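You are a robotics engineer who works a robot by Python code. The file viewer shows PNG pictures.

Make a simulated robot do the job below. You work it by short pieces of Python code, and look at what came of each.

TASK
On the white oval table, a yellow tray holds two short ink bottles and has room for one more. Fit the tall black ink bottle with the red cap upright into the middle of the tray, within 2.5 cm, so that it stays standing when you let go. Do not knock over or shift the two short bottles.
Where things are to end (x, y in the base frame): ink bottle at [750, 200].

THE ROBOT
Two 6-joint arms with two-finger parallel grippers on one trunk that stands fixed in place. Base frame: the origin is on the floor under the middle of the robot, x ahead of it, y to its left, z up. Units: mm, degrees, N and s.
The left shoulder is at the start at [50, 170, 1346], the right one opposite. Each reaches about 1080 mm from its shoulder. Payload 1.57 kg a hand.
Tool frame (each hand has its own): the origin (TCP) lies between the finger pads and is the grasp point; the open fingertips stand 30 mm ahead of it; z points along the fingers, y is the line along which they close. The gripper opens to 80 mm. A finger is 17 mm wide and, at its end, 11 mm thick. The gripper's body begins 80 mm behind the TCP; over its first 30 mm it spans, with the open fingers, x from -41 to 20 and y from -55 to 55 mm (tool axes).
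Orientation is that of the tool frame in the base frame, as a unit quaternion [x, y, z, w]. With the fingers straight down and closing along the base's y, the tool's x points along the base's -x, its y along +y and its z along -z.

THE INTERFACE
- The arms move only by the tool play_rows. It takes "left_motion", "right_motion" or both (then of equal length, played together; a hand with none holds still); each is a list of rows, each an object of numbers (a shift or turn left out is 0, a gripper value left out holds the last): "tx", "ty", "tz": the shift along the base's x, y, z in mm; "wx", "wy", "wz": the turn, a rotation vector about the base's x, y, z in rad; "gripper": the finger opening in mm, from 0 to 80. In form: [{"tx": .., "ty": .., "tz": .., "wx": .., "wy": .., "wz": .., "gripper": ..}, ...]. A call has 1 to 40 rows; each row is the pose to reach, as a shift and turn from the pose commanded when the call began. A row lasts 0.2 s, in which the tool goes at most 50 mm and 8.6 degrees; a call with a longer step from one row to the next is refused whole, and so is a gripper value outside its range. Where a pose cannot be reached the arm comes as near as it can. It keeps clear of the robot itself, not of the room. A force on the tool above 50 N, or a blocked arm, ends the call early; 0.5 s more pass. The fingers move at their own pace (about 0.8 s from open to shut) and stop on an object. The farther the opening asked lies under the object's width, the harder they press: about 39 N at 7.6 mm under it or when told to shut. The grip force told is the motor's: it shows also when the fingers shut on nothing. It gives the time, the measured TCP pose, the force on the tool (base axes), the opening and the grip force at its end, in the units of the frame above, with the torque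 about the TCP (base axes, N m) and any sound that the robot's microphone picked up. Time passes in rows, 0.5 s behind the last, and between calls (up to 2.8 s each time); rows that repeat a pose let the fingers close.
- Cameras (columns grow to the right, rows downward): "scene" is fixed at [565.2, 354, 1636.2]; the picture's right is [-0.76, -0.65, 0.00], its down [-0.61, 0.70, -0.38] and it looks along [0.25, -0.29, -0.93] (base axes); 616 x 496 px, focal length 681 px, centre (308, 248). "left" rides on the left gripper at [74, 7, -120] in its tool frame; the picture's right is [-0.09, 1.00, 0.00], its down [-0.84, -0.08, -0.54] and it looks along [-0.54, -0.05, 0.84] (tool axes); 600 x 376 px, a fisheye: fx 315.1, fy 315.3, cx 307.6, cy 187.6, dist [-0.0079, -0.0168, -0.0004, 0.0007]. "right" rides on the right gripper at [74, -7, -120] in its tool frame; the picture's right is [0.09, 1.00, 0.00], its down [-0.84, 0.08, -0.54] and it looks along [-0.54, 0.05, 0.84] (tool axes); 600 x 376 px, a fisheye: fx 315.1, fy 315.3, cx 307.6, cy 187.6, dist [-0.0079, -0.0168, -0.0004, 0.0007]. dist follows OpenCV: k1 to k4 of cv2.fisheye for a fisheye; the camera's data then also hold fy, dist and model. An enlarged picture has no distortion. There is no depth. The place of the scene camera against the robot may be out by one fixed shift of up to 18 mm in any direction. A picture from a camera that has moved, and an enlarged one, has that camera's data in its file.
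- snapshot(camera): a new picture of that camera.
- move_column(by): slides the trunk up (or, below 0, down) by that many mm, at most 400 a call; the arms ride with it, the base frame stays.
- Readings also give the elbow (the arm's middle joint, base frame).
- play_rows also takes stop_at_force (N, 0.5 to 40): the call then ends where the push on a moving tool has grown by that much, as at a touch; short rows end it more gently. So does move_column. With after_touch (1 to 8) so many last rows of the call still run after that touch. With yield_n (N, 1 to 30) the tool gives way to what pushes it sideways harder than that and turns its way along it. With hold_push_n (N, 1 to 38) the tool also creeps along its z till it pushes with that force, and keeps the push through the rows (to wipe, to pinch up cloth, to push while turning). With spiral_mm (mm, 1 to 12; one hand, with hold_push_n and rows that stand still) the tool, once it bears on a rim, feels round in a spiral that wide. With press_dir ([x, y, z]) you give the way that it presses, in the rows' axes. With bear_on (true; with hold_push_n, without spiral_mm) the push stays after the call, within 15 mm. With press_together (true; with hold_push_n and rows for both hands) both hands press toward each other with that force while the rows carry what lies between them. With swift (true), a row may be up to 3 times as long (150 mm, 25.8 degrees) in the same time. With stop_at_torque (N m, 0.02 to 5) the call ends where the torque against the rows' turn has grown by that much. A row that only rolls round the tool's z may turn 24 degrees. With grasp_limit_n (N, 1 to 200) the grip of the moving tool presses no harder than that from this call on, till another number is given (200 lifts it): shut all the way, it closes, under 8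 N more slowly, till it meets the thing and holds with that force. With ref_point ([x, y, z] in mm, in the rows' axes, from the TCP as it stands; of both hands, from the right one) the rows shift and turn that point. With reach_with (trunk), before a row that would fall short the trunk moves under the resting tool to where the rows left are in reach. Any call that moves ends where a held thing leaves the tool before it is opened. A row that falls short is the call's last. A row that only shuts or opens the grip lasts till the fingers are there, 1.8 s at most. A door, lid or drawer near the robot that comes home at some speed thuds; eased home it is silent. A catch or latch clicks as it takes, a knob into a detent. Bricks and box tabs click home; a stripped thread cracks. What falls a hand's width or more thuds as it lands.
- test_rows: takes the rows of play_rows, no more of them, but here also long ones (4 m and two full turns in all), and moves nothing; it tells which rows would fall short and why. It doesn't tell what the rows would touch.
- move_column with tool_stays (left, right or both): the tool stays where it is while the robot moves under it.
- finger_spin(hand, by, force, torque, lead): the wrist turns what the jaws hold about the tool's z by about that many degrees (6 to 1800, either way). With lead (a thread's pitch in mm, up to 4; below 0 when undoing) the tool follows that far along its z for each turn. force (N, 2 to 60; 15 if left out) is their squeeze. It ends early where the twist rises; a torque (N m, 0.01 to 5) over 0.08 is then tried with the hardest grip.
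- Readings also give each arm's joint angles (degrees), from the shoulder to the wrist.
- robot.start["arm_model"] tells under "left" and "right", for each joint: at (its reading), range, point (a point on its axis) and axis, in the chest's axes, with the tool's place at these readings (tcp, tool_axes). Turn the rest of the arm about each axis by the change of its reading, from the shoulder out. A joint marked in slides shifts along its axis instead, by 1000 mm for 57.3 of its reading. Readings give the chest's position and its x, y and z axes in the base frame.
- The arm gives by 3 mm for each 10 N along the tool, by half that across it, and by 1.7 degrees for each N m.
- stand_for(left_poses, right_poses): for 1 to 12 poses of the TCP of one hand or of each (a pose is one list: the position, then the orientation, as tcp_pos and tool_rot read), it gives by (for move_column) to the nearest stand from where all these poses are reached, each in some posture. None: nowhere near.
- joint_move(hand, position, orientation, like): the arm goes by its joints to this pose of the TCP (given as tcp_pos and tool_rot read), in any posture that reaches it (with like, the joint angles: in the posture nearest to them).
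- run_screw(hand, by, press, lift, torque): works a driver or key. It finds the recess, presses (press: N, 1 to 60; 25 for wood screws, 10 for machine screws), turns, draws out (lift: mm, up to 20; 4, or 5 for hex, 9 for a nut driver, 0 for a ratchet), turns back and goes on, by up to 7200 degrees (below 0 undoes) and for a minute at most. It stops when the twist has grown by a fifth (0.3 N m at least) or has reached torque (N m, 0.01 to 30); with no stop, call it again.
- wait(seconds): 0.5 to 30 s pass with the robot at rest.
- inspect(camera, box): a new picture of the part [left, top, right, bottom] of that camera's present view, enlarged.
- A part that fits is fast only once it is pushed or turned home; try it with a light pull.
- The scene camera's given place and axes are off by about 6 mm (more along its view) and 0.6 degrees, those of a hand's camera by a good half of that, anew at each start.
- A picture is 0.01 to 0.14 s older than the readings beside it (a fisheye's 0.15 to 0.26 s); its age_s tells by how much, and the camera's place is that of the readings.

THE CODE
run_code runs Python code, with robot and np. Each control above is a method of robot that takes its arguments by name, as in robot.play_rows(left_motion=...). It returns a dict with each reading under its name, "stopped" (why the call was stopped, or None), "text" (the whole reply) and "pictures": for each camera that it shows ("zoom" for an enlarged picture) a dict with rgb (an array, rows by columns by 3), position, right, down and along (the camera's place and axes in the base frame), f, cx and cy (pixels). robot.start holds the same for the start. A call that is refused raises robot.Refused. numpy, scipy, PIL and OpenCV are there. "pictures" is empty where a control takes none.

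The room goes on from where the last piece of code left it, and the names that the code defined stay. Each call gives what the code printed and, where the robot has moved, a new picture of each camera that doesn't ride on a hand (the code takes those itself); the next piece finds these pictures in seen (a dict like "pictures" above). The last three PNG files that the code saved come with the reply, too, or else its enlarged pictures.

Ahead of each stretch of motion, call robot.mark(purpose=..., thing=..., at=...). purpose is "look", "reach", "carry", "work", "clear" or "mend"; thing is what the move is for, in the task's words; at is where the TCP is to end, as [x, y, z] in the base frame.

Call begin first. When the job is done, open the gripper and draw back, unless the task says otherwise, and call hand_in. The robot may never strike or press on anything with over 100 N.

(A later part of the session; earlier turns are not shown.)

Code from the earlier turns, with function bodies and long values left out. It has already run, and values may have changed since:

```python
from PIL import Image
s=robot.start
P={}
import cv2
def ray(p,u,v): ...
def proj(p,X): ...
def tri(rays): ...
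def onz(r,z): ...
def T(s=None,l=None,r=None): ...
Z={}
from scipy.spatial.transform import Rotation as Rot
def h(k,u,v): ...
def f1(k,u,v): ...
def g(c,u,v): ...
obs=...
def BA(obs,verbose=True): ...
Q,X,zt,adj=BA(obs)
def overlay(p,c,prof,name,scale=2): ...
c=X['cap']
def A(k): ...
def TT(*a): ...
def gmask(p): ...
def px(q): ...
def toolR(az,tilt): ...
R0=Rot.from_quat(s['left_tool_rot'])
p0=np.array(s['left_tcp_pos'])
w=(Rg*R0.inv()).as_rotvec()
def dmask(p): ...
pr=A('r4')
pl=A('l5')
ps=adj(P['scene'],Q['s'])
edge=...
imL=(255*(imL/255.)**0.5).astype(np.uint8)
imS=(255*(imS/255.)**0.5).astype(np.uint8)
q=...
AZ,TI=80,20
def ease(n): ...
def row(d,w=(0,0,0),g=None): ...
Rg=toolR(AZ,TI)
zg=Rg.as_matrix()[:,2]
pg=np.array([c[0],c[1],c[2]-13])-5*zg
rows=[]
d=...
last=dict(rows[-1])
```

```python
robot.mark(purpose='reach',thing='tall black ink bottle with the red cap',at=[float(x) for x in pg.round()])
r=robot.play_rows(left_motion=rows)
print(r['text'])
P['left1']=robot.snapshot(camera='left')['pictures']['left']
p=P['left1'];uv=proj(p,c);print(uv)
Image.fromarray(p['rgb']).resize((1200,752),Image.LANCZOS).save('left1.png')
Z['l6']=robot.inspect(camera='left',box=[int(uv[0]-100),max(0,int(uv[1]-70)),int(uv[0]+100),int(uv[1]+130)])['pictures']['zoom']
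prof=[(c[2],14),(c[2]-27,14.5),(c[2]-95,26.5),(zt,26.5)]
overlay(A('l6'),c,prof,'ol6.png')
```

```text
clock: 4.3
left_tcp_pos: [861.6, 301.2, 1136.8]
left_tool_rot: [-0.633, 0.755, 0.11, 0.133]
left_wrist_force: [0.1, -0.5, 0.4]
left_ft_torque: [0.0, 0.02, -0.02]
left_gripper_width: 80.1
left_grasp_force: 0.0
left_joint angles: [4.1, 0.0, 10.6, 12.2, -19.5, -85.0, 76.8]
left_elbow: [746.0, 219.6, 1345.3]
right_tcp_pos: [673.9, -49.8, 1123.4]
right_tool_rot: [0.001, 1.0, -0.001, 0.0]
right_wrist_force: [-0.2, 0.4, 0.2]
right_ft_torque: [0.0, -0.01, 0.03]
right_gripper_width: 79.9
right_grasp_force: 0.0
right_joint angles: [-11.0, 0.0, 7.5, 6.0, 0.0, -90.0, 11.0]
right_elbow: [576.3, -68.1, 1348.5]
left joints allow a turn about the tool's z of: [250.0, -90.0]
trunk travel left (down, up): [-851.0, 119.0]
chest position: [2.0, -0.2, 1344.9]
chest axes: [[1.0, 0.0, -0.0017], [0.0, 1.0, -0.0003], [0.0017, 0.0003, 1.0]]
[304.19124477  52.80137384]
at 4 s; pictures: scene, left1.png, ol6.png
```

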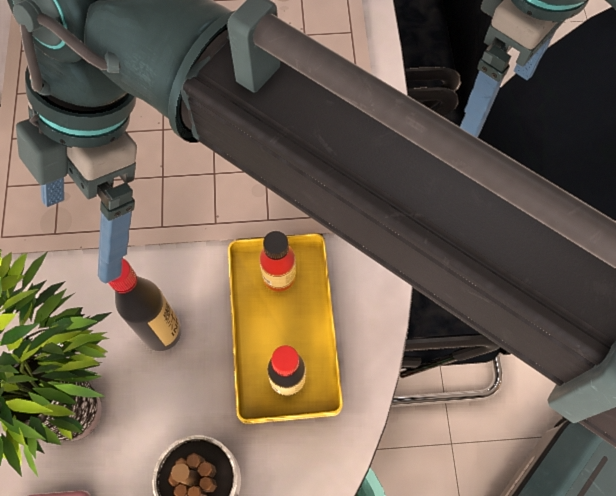

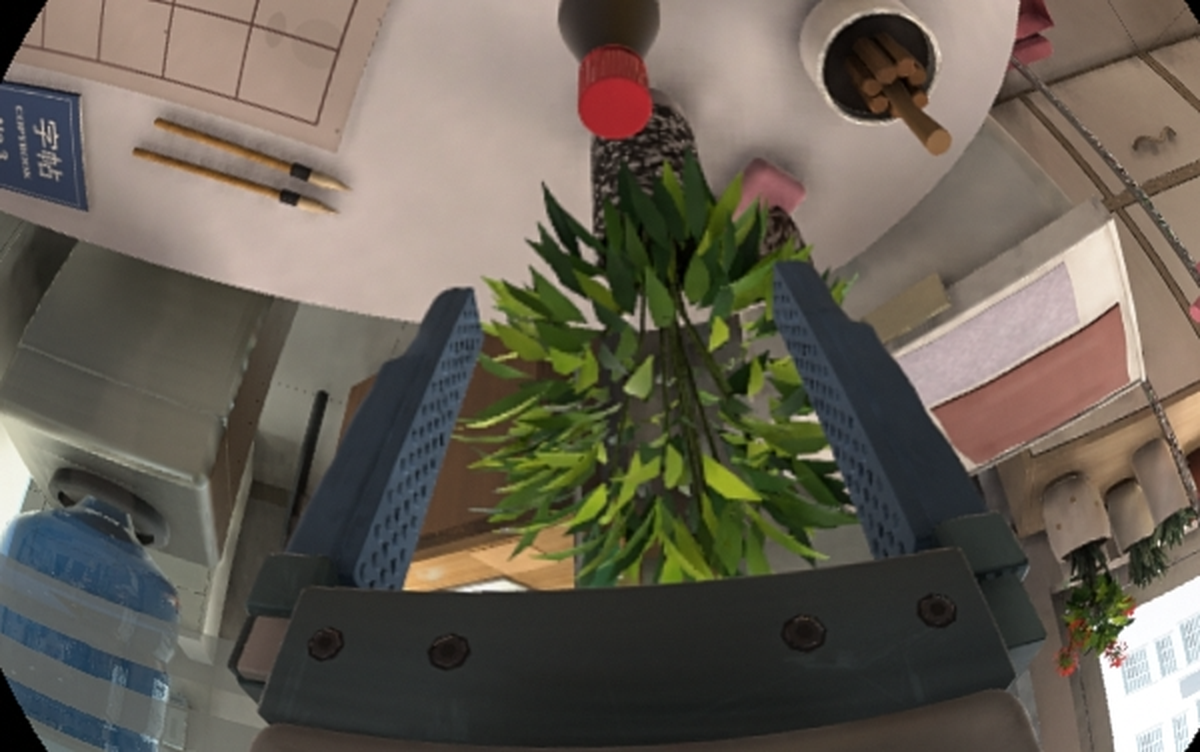

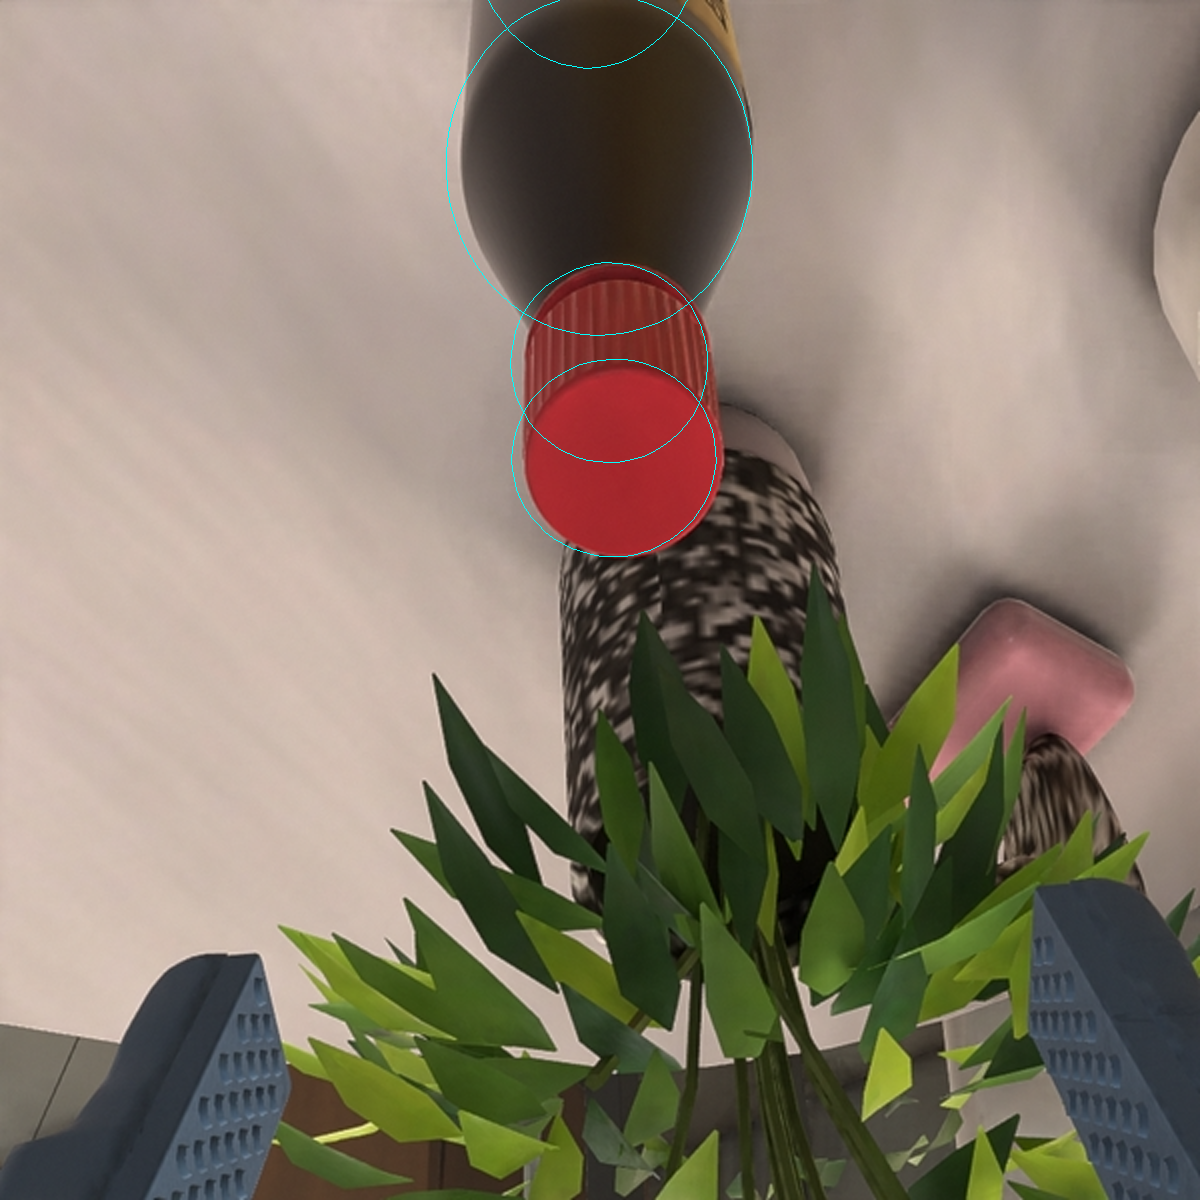

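```python
obs['cap'].append(h('l6',625,460))
Q,X,zt,adj=BA(obs); c=X['cap']
dz=(c[2]-8)-r['left_tcp_pos'][2]; print('dz',dz)
assert -140<dz<-122
r=robot.move_column(by=float(dz))
print(r['text'])
P['left2']=robot.snapshot(camera='left')['pictures']['left']
Image.fromarray(P['left2']['rgb']).resize((1200,752),Image.LANCZOS).save('left2.png')
Z['s7']=robot.inspect(camera='scene',box=[30,160,230,360])['pictures']['zoom']
Image.fromarray(Z['s7']['rgb']).save('zs7.png')
P['right2']=robot.snapshot(camera='right')['pictures']['right']
uv=proj(P['right2'],c);print(uv)
Image.fromarray(P['right2']['rgb']).resize((1200,752),Image.LANCZOS).save('right2.png')
```

```text
cost 6.041696828674172 zt 784.9190641846535 4.685426132986755
s [-2.7  0.7 -3.5] [ 0.06 -0.02 -0.08]
l [-1.7 -1.5  1.9] [ 0.14 -0.05 -0.03]
r [ 0.9  1.1 -1.9] [-0.2   0.1   0.04]
cap [ 861.4  303.7 1014.1] [0.9 0.9 3. ]
sred [797.7 148.2 903.1] [0.8 1.  3.5]
sblk [697.2 243.8 904.4] [0.9 0.7 3.5]
g0 [762.1  -6.3 785.1] [1.3 2.1 4.7]
g1 [814.2  44.7 784.9] [1.3 1.7 4.7]
g2 [865.8  96.  785. ] [1.4 1.4 4.7]
g4 [968.5 198.7 784.9] [2.1 1.2 4.7]
g5 [1019.6  250.2  784.9] [2.5 1.4 4.7]
g6 [1071.5  301.9  785. ] [2.9 1.7 4.7]
gd1 [745.   -4.5 785. ] [1.2 2.1 4.7]
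gd2 [768.7  20.  784.8] [1.2 1.9 4.7]
gst [905.4  71.3 784.8] [1.7 1.6 4.7]
dz -130.7001077039589
clock: 6.4
left_tcp_pos: [861.6, 300.8, 1006.6]
left_tool_rot: [-0.633, 0.754, 0.111, 0.134]
left_wrist_force: [-0.7, -0.1, -0.4]
left_ft_torque: [0.02, 0.02, 0.02]
left_gripper_width: 80.1
left_grasp_force: 0.1
left_joint angles: [4.1, 0.0, 10.6, 12.2, -19.5, -85.0, 76.8]
left_elbow: [746.7, 221.8, 1216.5]
right_tcp_pos: [674.4, -49.5, 994.4]
right_tool_rot: [0.001, 1.0, -0.001, 0.0]
right_wrist_force: [0.1, 0.0, 0.5]
right_ft_torque: [-0.02, -0.02, -0.01]
right_gripper_width: 79.9
right_grasp_force: 0.0
right_joint angles: [-11.0, 0.0, 7.5, 6.0, 0.0, -90.0, 11.0]
right_elbow: [574.7, -67.8, 1214.8]
trunk travel left (down, up): [-720.0, 250.0]
chest position: [1.9, -0.9, 1213.8]
chest axes: [[1.0, 0.0, -0.0015], [0.0, 1.0, -0.0003], [0.0015, 0.0003, 1.0]]
[577.00643693 342.17490743]
at 6 s; pictures: scene, left2.png, zs7.png, right2.png
```

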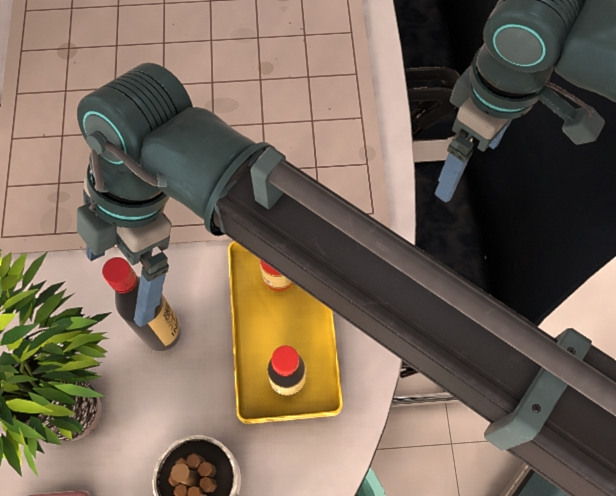

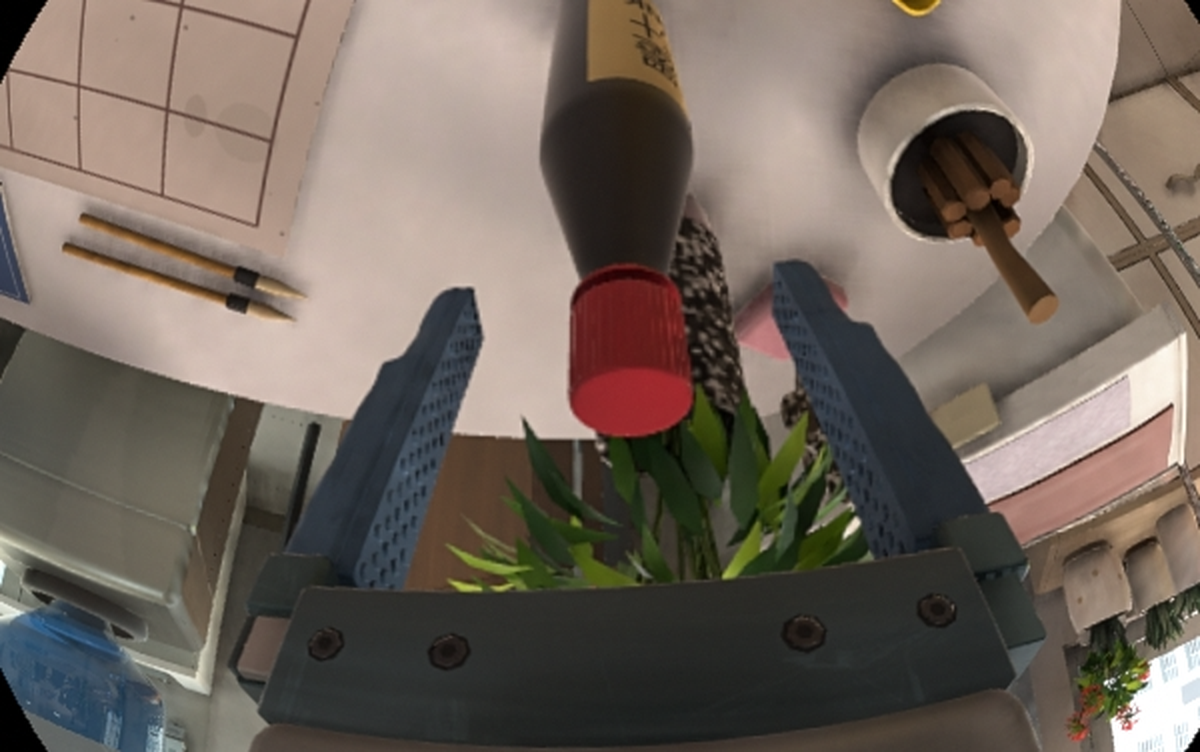

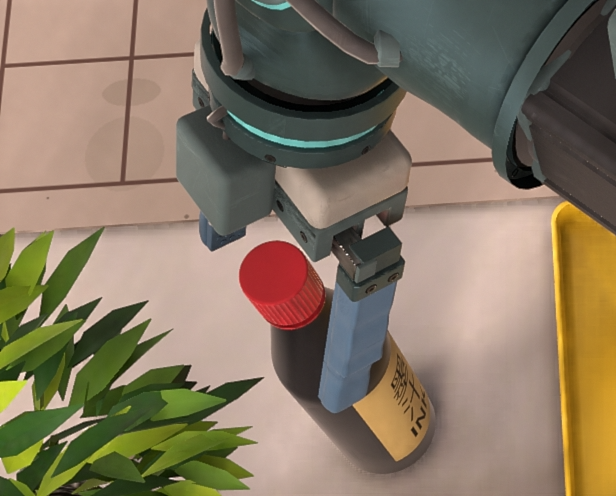

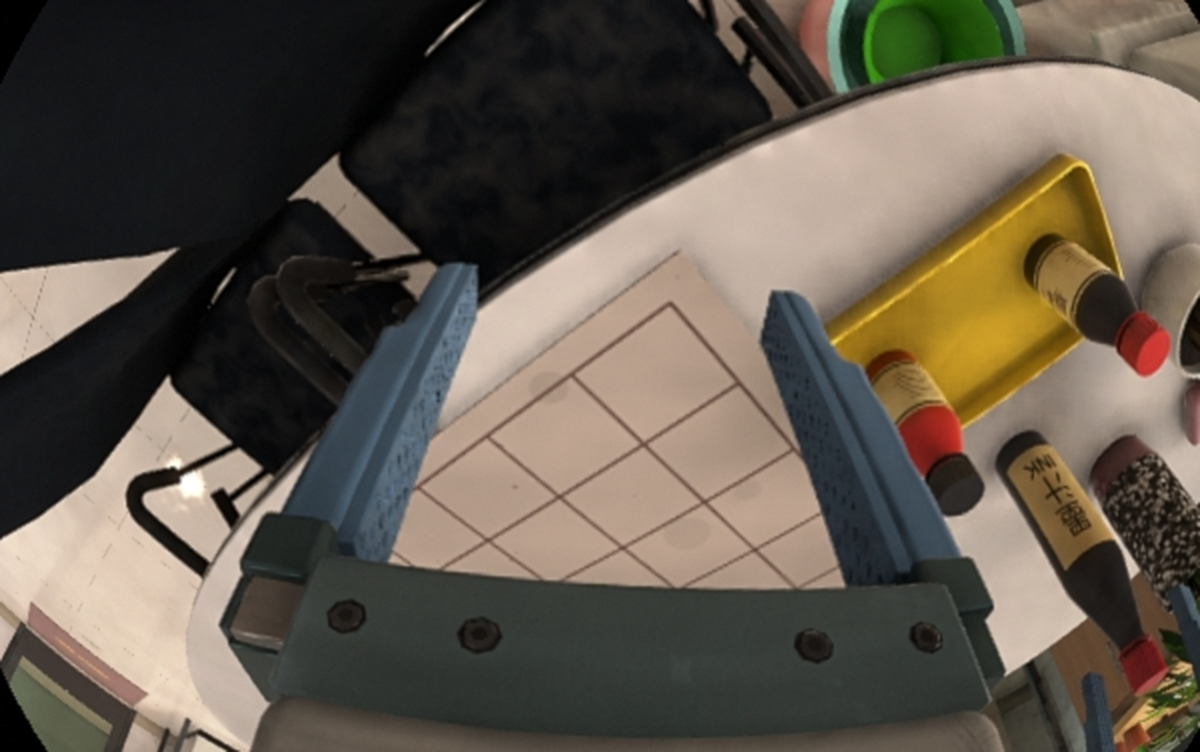

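```python
obs['cap'].append(('l',P['left2'],632/2,402/2))
Q,X,zt,adj=BA(obs,False); c=X['cap']; print(c,zt,X['sred'],X['sblk'])
Rm=Rot.from_quat(r['left_tool_rot']); ct=Rm.inv().apply(c-[0,0,13]-np.array(r['left_tcp_pos'])); print('cap mid in tool',ct)
if abs(ct[0])<4 and abs(ct[1])<3 and -3<ct[2]<14:
    r=robot.play_rows(left_motion=[dict(gripper=0)])
    print(r['text'])
    P['left3']=robot.snapshot(camera='left')['pictures']['left']
    Image.fromarray(P['left3']['rgb']).resize((1200,752),Image.LANCZOS).save('left3.png')
```

```text
[ 861.27263163  303.63082195 1014.35914209] 785.3964514249888 [797.72241248 148.27342834 903.36644303] [697.33001446 243.81446369 904.67179645]
cap mid in tool [-0.76978421  0.82552364  5.85775192]
clock: 7.7
left_tcp_pos: [861.7, 300.8, 1006.3]
left_tool_rot: [-0.632, 0.755, 0.112, 0.133]
left_wrist_force: [1.0, 0.0, 0.9]
left_mean force: [-0.03, -0.17, -0.13]
left_ft_torque: [-0.01, -0.02, 0.0]
left_gripper_width: 26.5
left_grasp_force: 39.1
left_joint angles: [4.1, 0.0, 10.6, 12.2, -19.4, -85.1, 76.7]
left_elbow: [746.7, 221.8, 1216.5]
right_tcp_pos: [674.7, -49.5, 994.3]
right_tool_rot: [0.001, 1.0, -0.001, 0.0]
right_wrist_force: [-1.2, 0.6, 0.0]
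right_mean force: [0.1, 0.07, 0.06]
right_ft_torque: [-0.03, -0.01, -0.02]
right_gripper_width: 79.9
right_grasp_force: 0.0
right_joint angles: [-11.0, 0.0, 7.5, 6.0, 0.0, -90.0, 11.0]
right_elbow: [574.7, -67.8, 1214.8]
left joints allow a turn about the tool's z of: [250.0, -90.0]
trunk travel left (down, up): [-720.0, 250.0]
chest position: [2.0, -1.0, 1213.8]
chest axes: [[1.0, 0.0, -0.0017], [0.0, 1.0, -0.0003], [0.0017, 0.0003, 1.0]]
at 8 s; pictures: scene, left3.png
```

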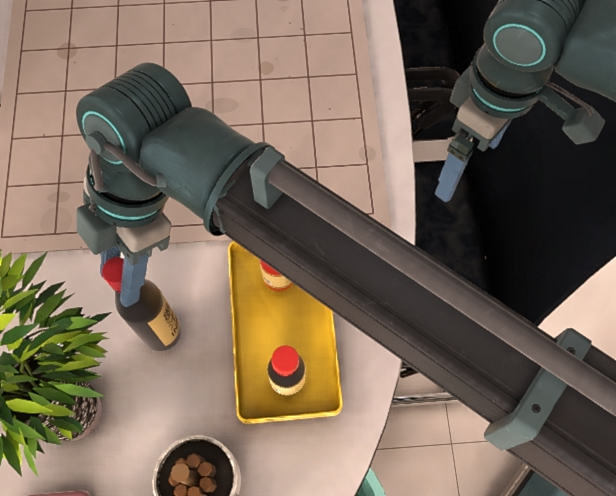

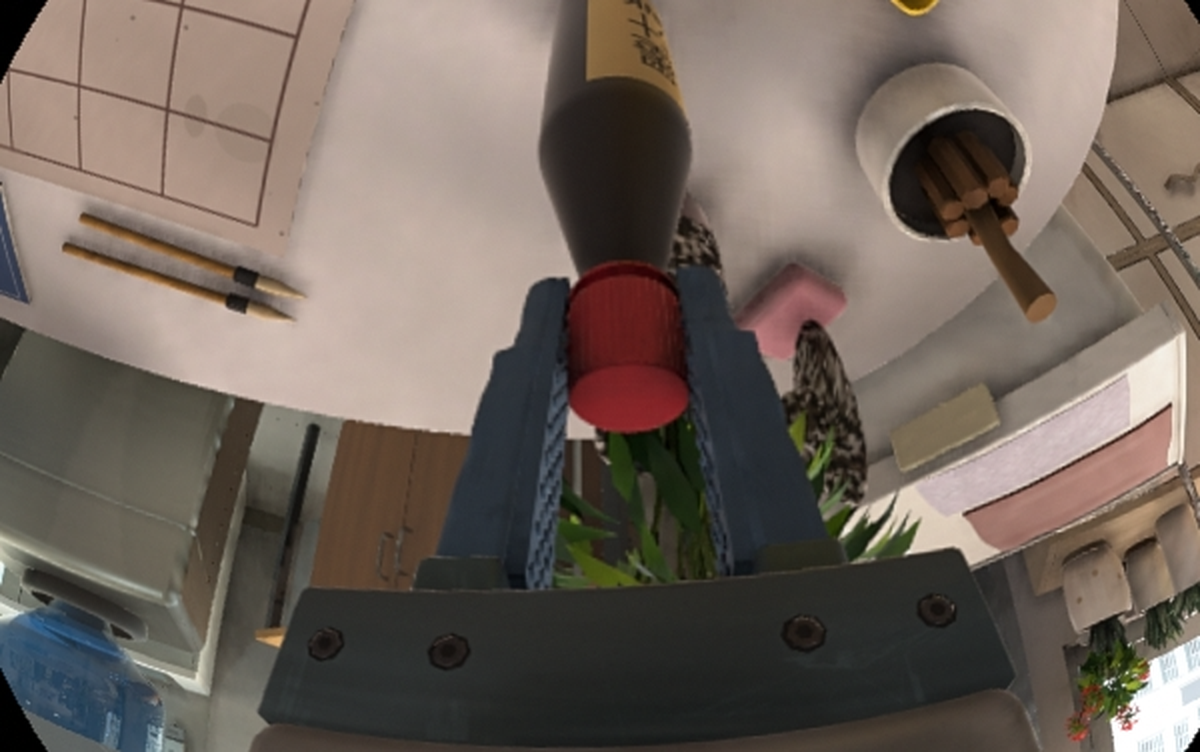

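```python
pG=np.array(r['left_tcp_pos']); shift=np.array([749.5-c[0],199-c[1],0])
print('rim',TT(('s2',728,220),('l2',424,487),('r2',335,664)))
robot.mark(purpose='carry',thing='tall black ink bottle with the red cap',at=[float(x) for x in (pG+shift+[0,0,3]).round()])
r=robot.move_column(by=60)
print(r['text'])
P['left4']=robot.snapshot(camera='left')['pictures']['left']
Image.fromarray(P['left4']['rgb']).resize((1200,752),Image.LANCZOS).save('left4.png')
Z['r8']=robot.inspect(camera='right',box=[420,120,600,360])['pictures']['zoom']
def bprof(cc): return [(cc[2],13.5),(cc[2]-27,14),(cc[2]-95,26),(cc[2]-229,26)]
cc=c+np.array(r['left_tcp_pos'])-pG
overlay(A('r8'),cc,bprof(cc),'or8.png')
Z['s8']=robot.inspect(camera='scene',box=[30,190,230,380])['pictures']['zoom']
overlay(A('s8'),cc,bprof(cc),'os8.png')
```

```text
rim (array([788.,  71., 799.]), [1.8, 1.7, 1.2])
clock: 9.0
left_tcp_pos: [862.2, 302.2, 1064.6]
left_tool_rot: [-0.632, 0.755, 0.113, 0.133]
left_wrist_force: [0.2, -0.2, -1.8]
left_ft_torque: [0.0, 0.01, 0.01]
left_gripper_width: 26.5
left_grasp_force: 38.6
left_joint angles: [4.1, 0.0, 10.6, 12.2, -19.5, -85.1, 76.7]
left_elbow: [747.8, 221.7, 1274.1]
right_tcp_pos: [675.4, -49.3, 1053.5]
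right_tool_rot: [0.001, 1.0, -0.001, 0.0]
right_wrist_force: [0.6, 0.3, -0.2]
right_ft_torque: [-0.02, 0.0, -0.01]
right_gripper_width: 79.9
right_grasp_force: 0.0
right_joint angles: [-11.0, 0.0, 7.5, 6.0, 0.0, -90.0, 11.0]
right_elbow: [574.9, -66.5, 1273.4]
trunk travel left (down, up): [-780.0, 190.0]
chest position: [3.1, 1.5, 1274.7]
chest axes: [[1.0, 0.0, -0.002], [0.0, 1.0, -0.0004], [0.002, 0.0004, 1.0]]
at 9 s; pictures: scene, left4.png, or8.png, os8.png
```

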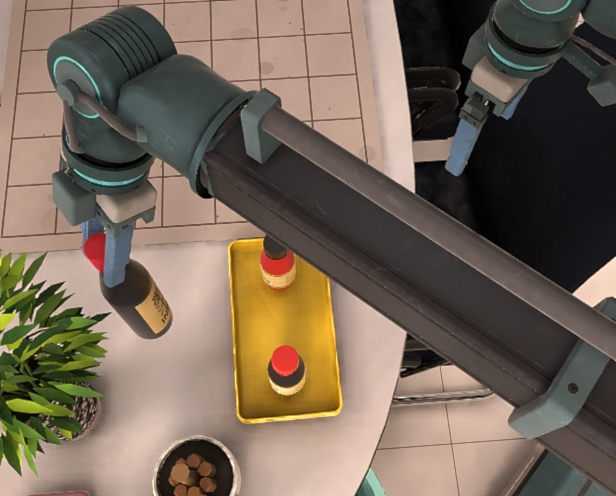

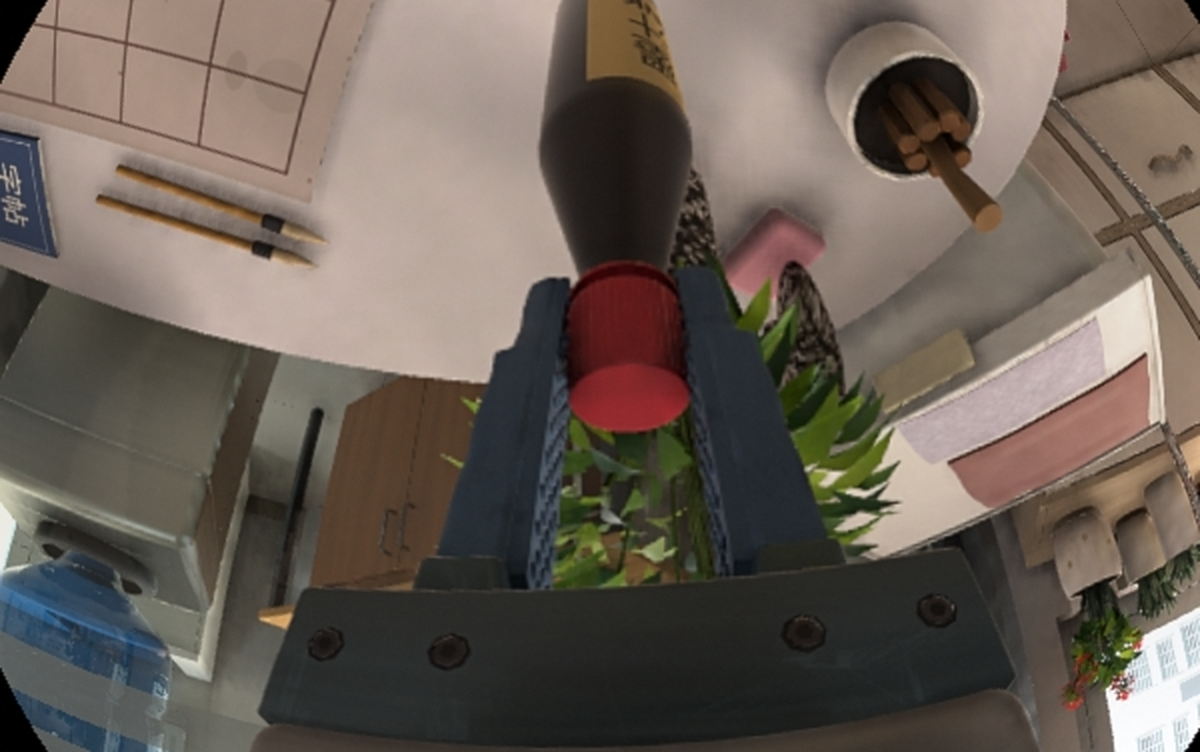

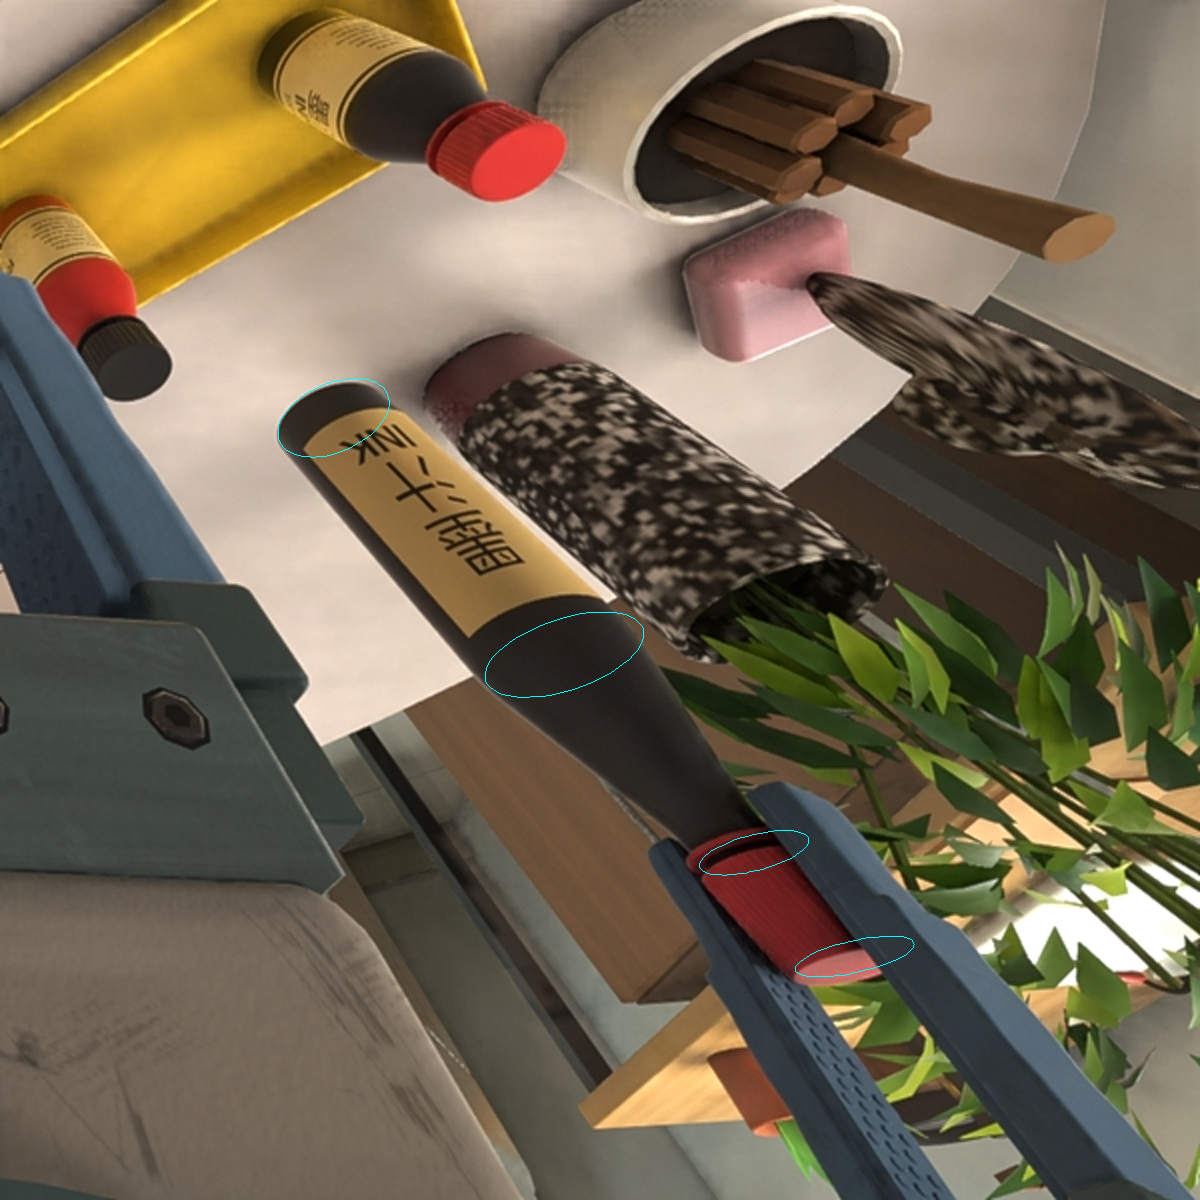

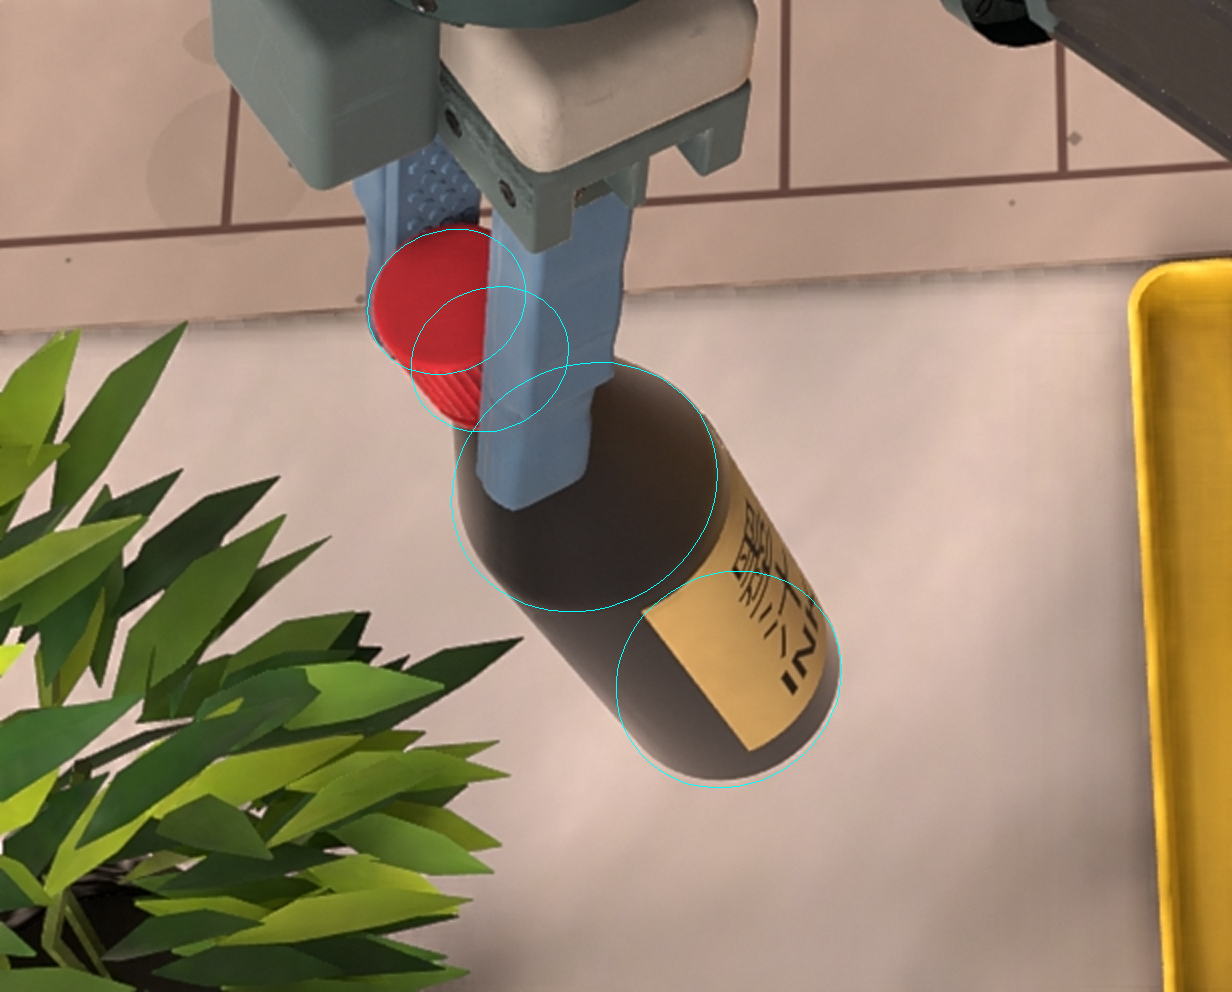

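```python
shift=np.array([749.5-cc[0],199-cc[1],0])
rows=[row(shift*e) for e in ease(11)]
t=robot.test_rows(left_motion=rows)['text'];print(t)
if 'every row is in reach' in t:
    r=robot.play_rows(left_motion=rows)
    print(r['text'])
    cc=c+np.array(r['left_tcp_pos'])-pG;print(cc)
    Z['r9']=robot.inspect(camera='right',box=[390,50,600,320])['pictures']['zoom']
    overlay(A('r9'),cc,bprof(cc),'or9.png')
    Z['l9']=robot.inspect(camera='left',box=[120,0,500,230])['pictures']['zoom']
    overlay(A('l9'),cc,bprof(cc)+[(zt+3,26)],'ol9.png')
```

```text
every row is in reach
clock: 11.7
left_tcp_pos: [749.4, 194.8, 1066.2]
left_tool_rot: [-0.632, 0.755, 0.113, 0.133]
left_wrist_force: [0.3, -0.3, -2.5]
left_ft_torque: [-0.01, 0.01, -0.02]
left_gripper_width: 26.5
left_grasp_force: 39.0
left_joint angles: [-4.2, 0.0, 7.4, 9.0, -19.9, -88.0, 84.5]
left_elbow: [634.2, 127.4, 1272.7]
right_tcp_pos: [675.2, -49.5, 1053.7]
right_tool_rot: [0.001, 1.0, -0.001, 0.0]
right_wrist_force: [-0.5, -0.2, 0.0]
right_ft_torque: [0.01, 0.01, -0.01]
right_gripper_width: 79.9
right_grasp_force: 0.1
right_joint angles: [-11.0, 0.0, 7.5, 6.0, 0.0, -90.0, 11.0]
right_elbow: [574.9, -66.5, 1273.4]
left joints allow a turn about the tool's z of: [250.0, -80.0]
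trunk travel left (down, up): [-780.0, 190.0]
chest position: [2.6, 1.2, 1274.8]
chest axes: [[1.0, 0.0, -0.0017], [0.0, 1.0, -0.0002], [0.0017, 0.0002, 1.0]]
[ 748.97263163  197.63082195 1074.25914209]
at 12 s; pictures: scene, or9.png, ol9.png
```

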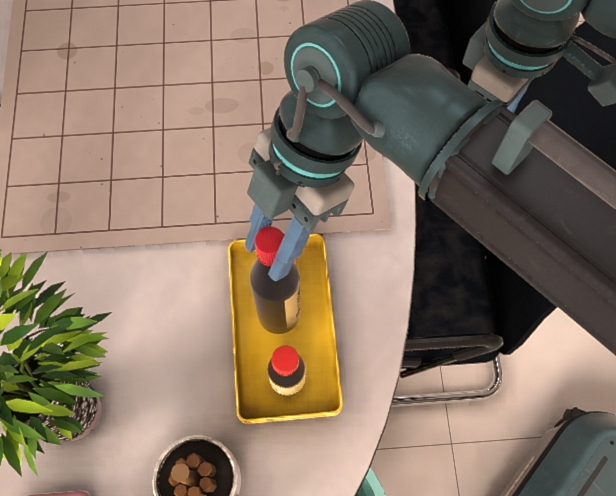

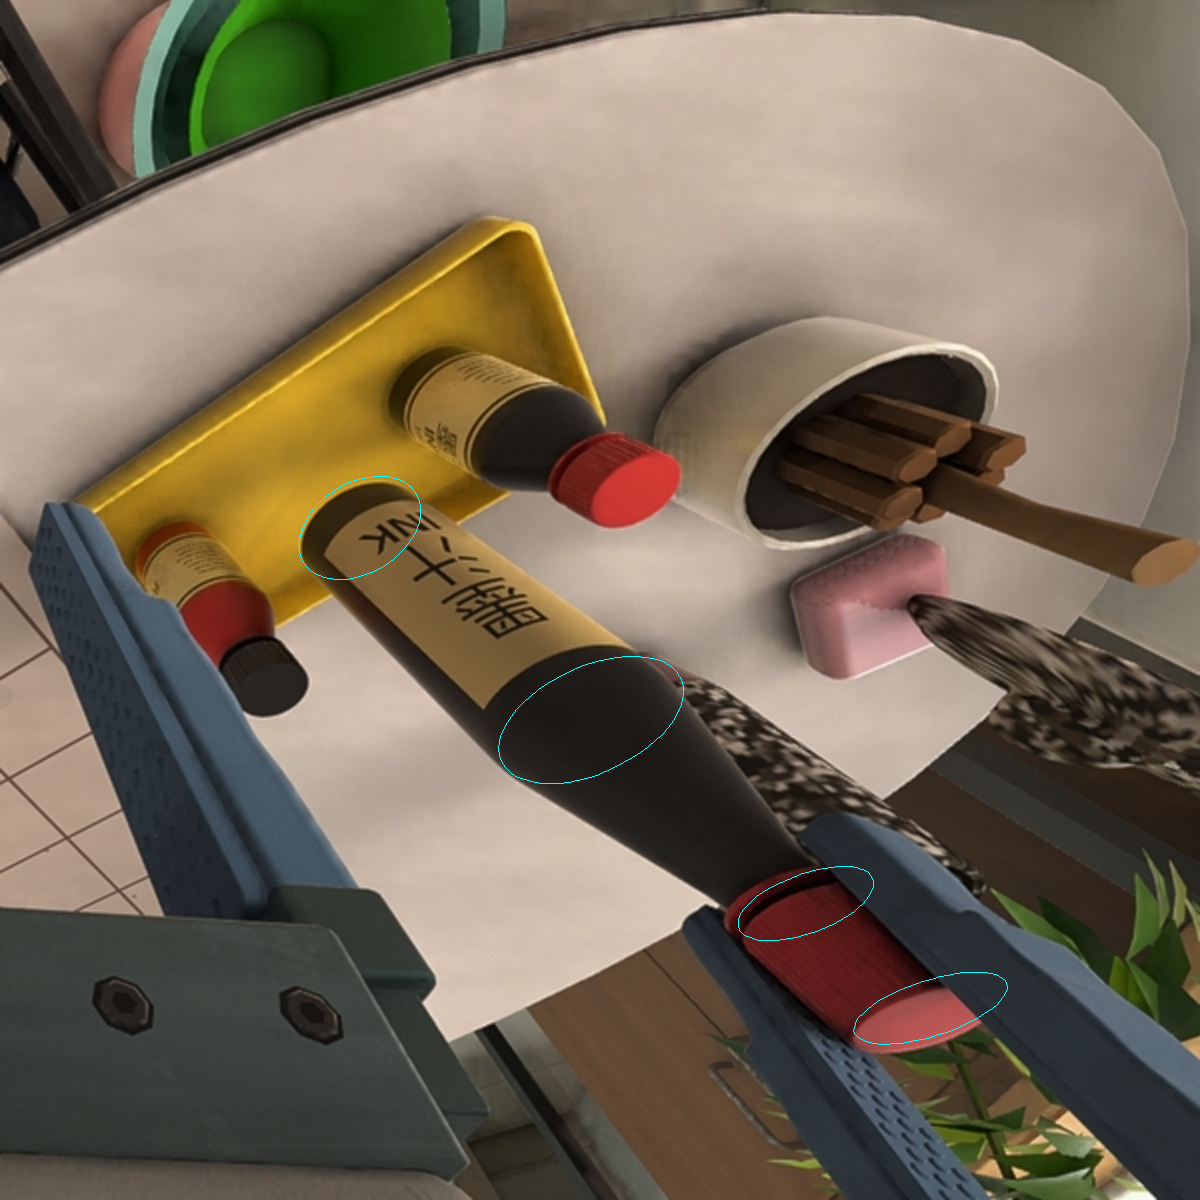

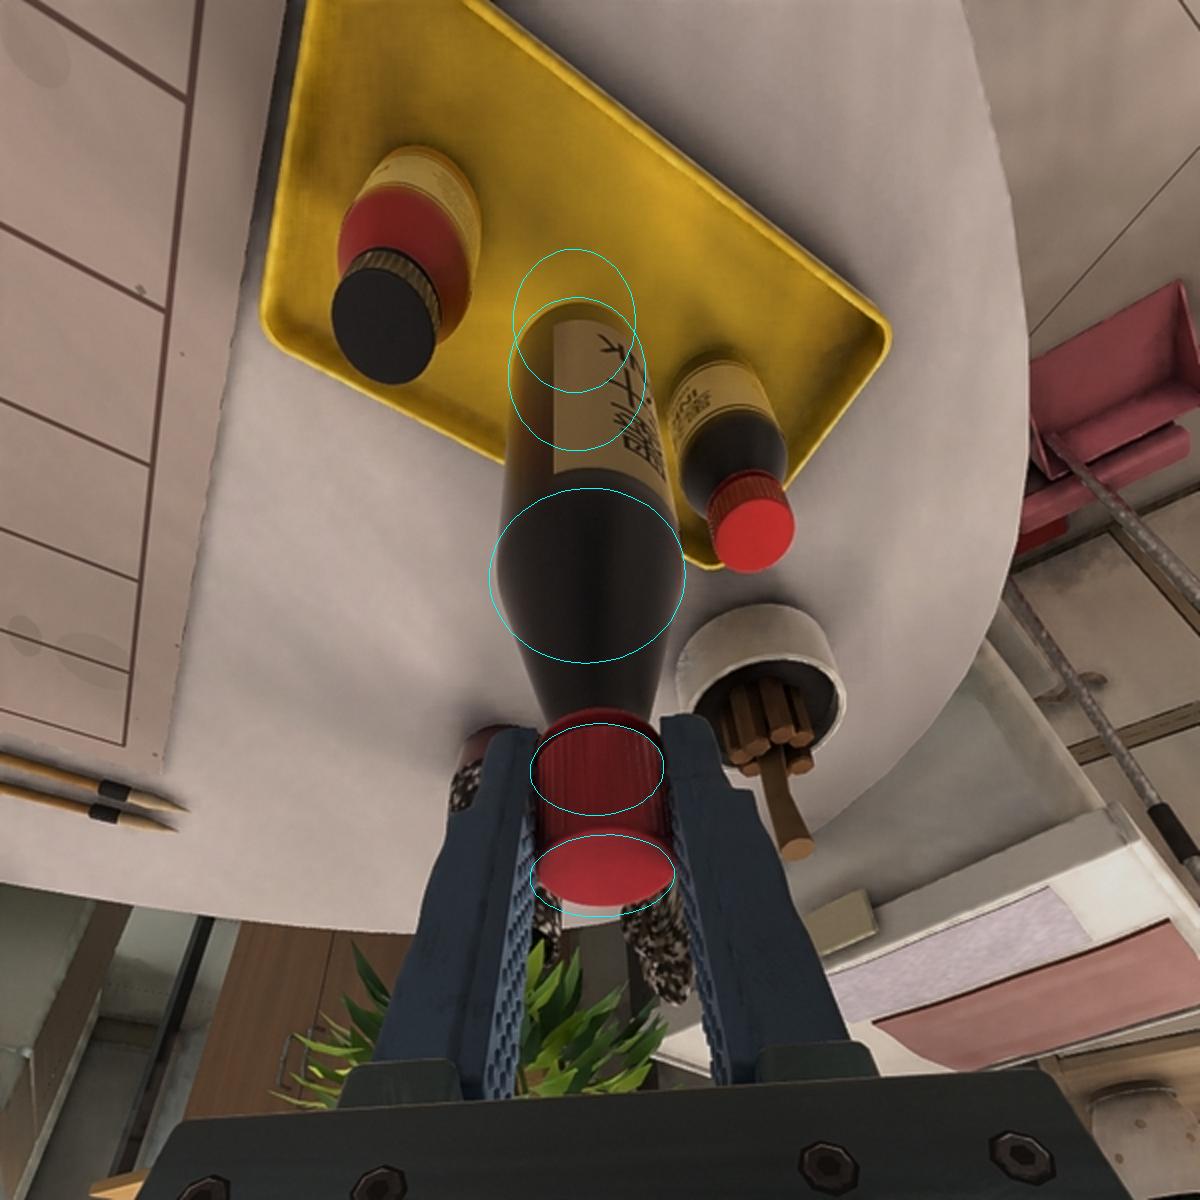

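```python
r=robot.move_column(by=-60,stop_at_force=2.5)
print(r['text'])
cc=c+np.array(r['left_tcp_pos'])-pG;print(cc)
Z['r10']=robot.inspect(camera='right',box=[390,60,600,340])['pictures']['zoom']
overlay(A('r10'),cc,bprof(cc),'or10.png')
Z['s10']=robot.inspect(camera='scene',box=[170,180,420,430])['pictures']['zoom']
overlay(A('s10'),cc,bprof(cc),'os10.png')
```

```text
clock: 15.8
left_tcp_pos: [749.4, 193.7, 1010.7]
left_tool_rot: [-0.632, 0.755, 0.113, 0.133]
left_wrist_force: [0.3, 0.3, -2.1]
left_ft_torque: [-0.04, 0.01, 0.01]
left_gripper_width: 26.5
left_grasp_force: 39.5
left_joint angles: [-4.2, 0.0, 7.5, 9.0, -20.0, -88.0, 84.5]
left_elbow: [633.4, 127.3, 1219.4]
right_tcp_pos: [676.5, -48.9, 996.1]
right_tool_rot: [0.001, 1.0, -0.001, 0.0]
right_wrist_force: [-0.2, -0.3, 0.5]
right_ft_torque: [-0.02, -0.01, -0.03]
right_gripper_width: 79.9
right_grasp_force: 0.2
right_joint angles: [-10.9, 0.0, 7.5, 6.0, 0.0, -90.0, 10.9]
right_elbow: [578.2, -69.3, 1220.1]
trunk travel left (down, up): [-723.0, 247.0]
chest position: [2.2, 1.2, 1217.0]
chest axes: [[1.0, 0.0, -0.002], [0.0, 1.0, -0.0002], [0.002, 0.0002, 1.0]]
stopped: the force on the tool changed by as much as was asked; the commanded pose is now the measured one
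[ 748.97263163  196.53082195 1018.75914209]
at 16 s; pictures: scene, or10.png, os10.png
```

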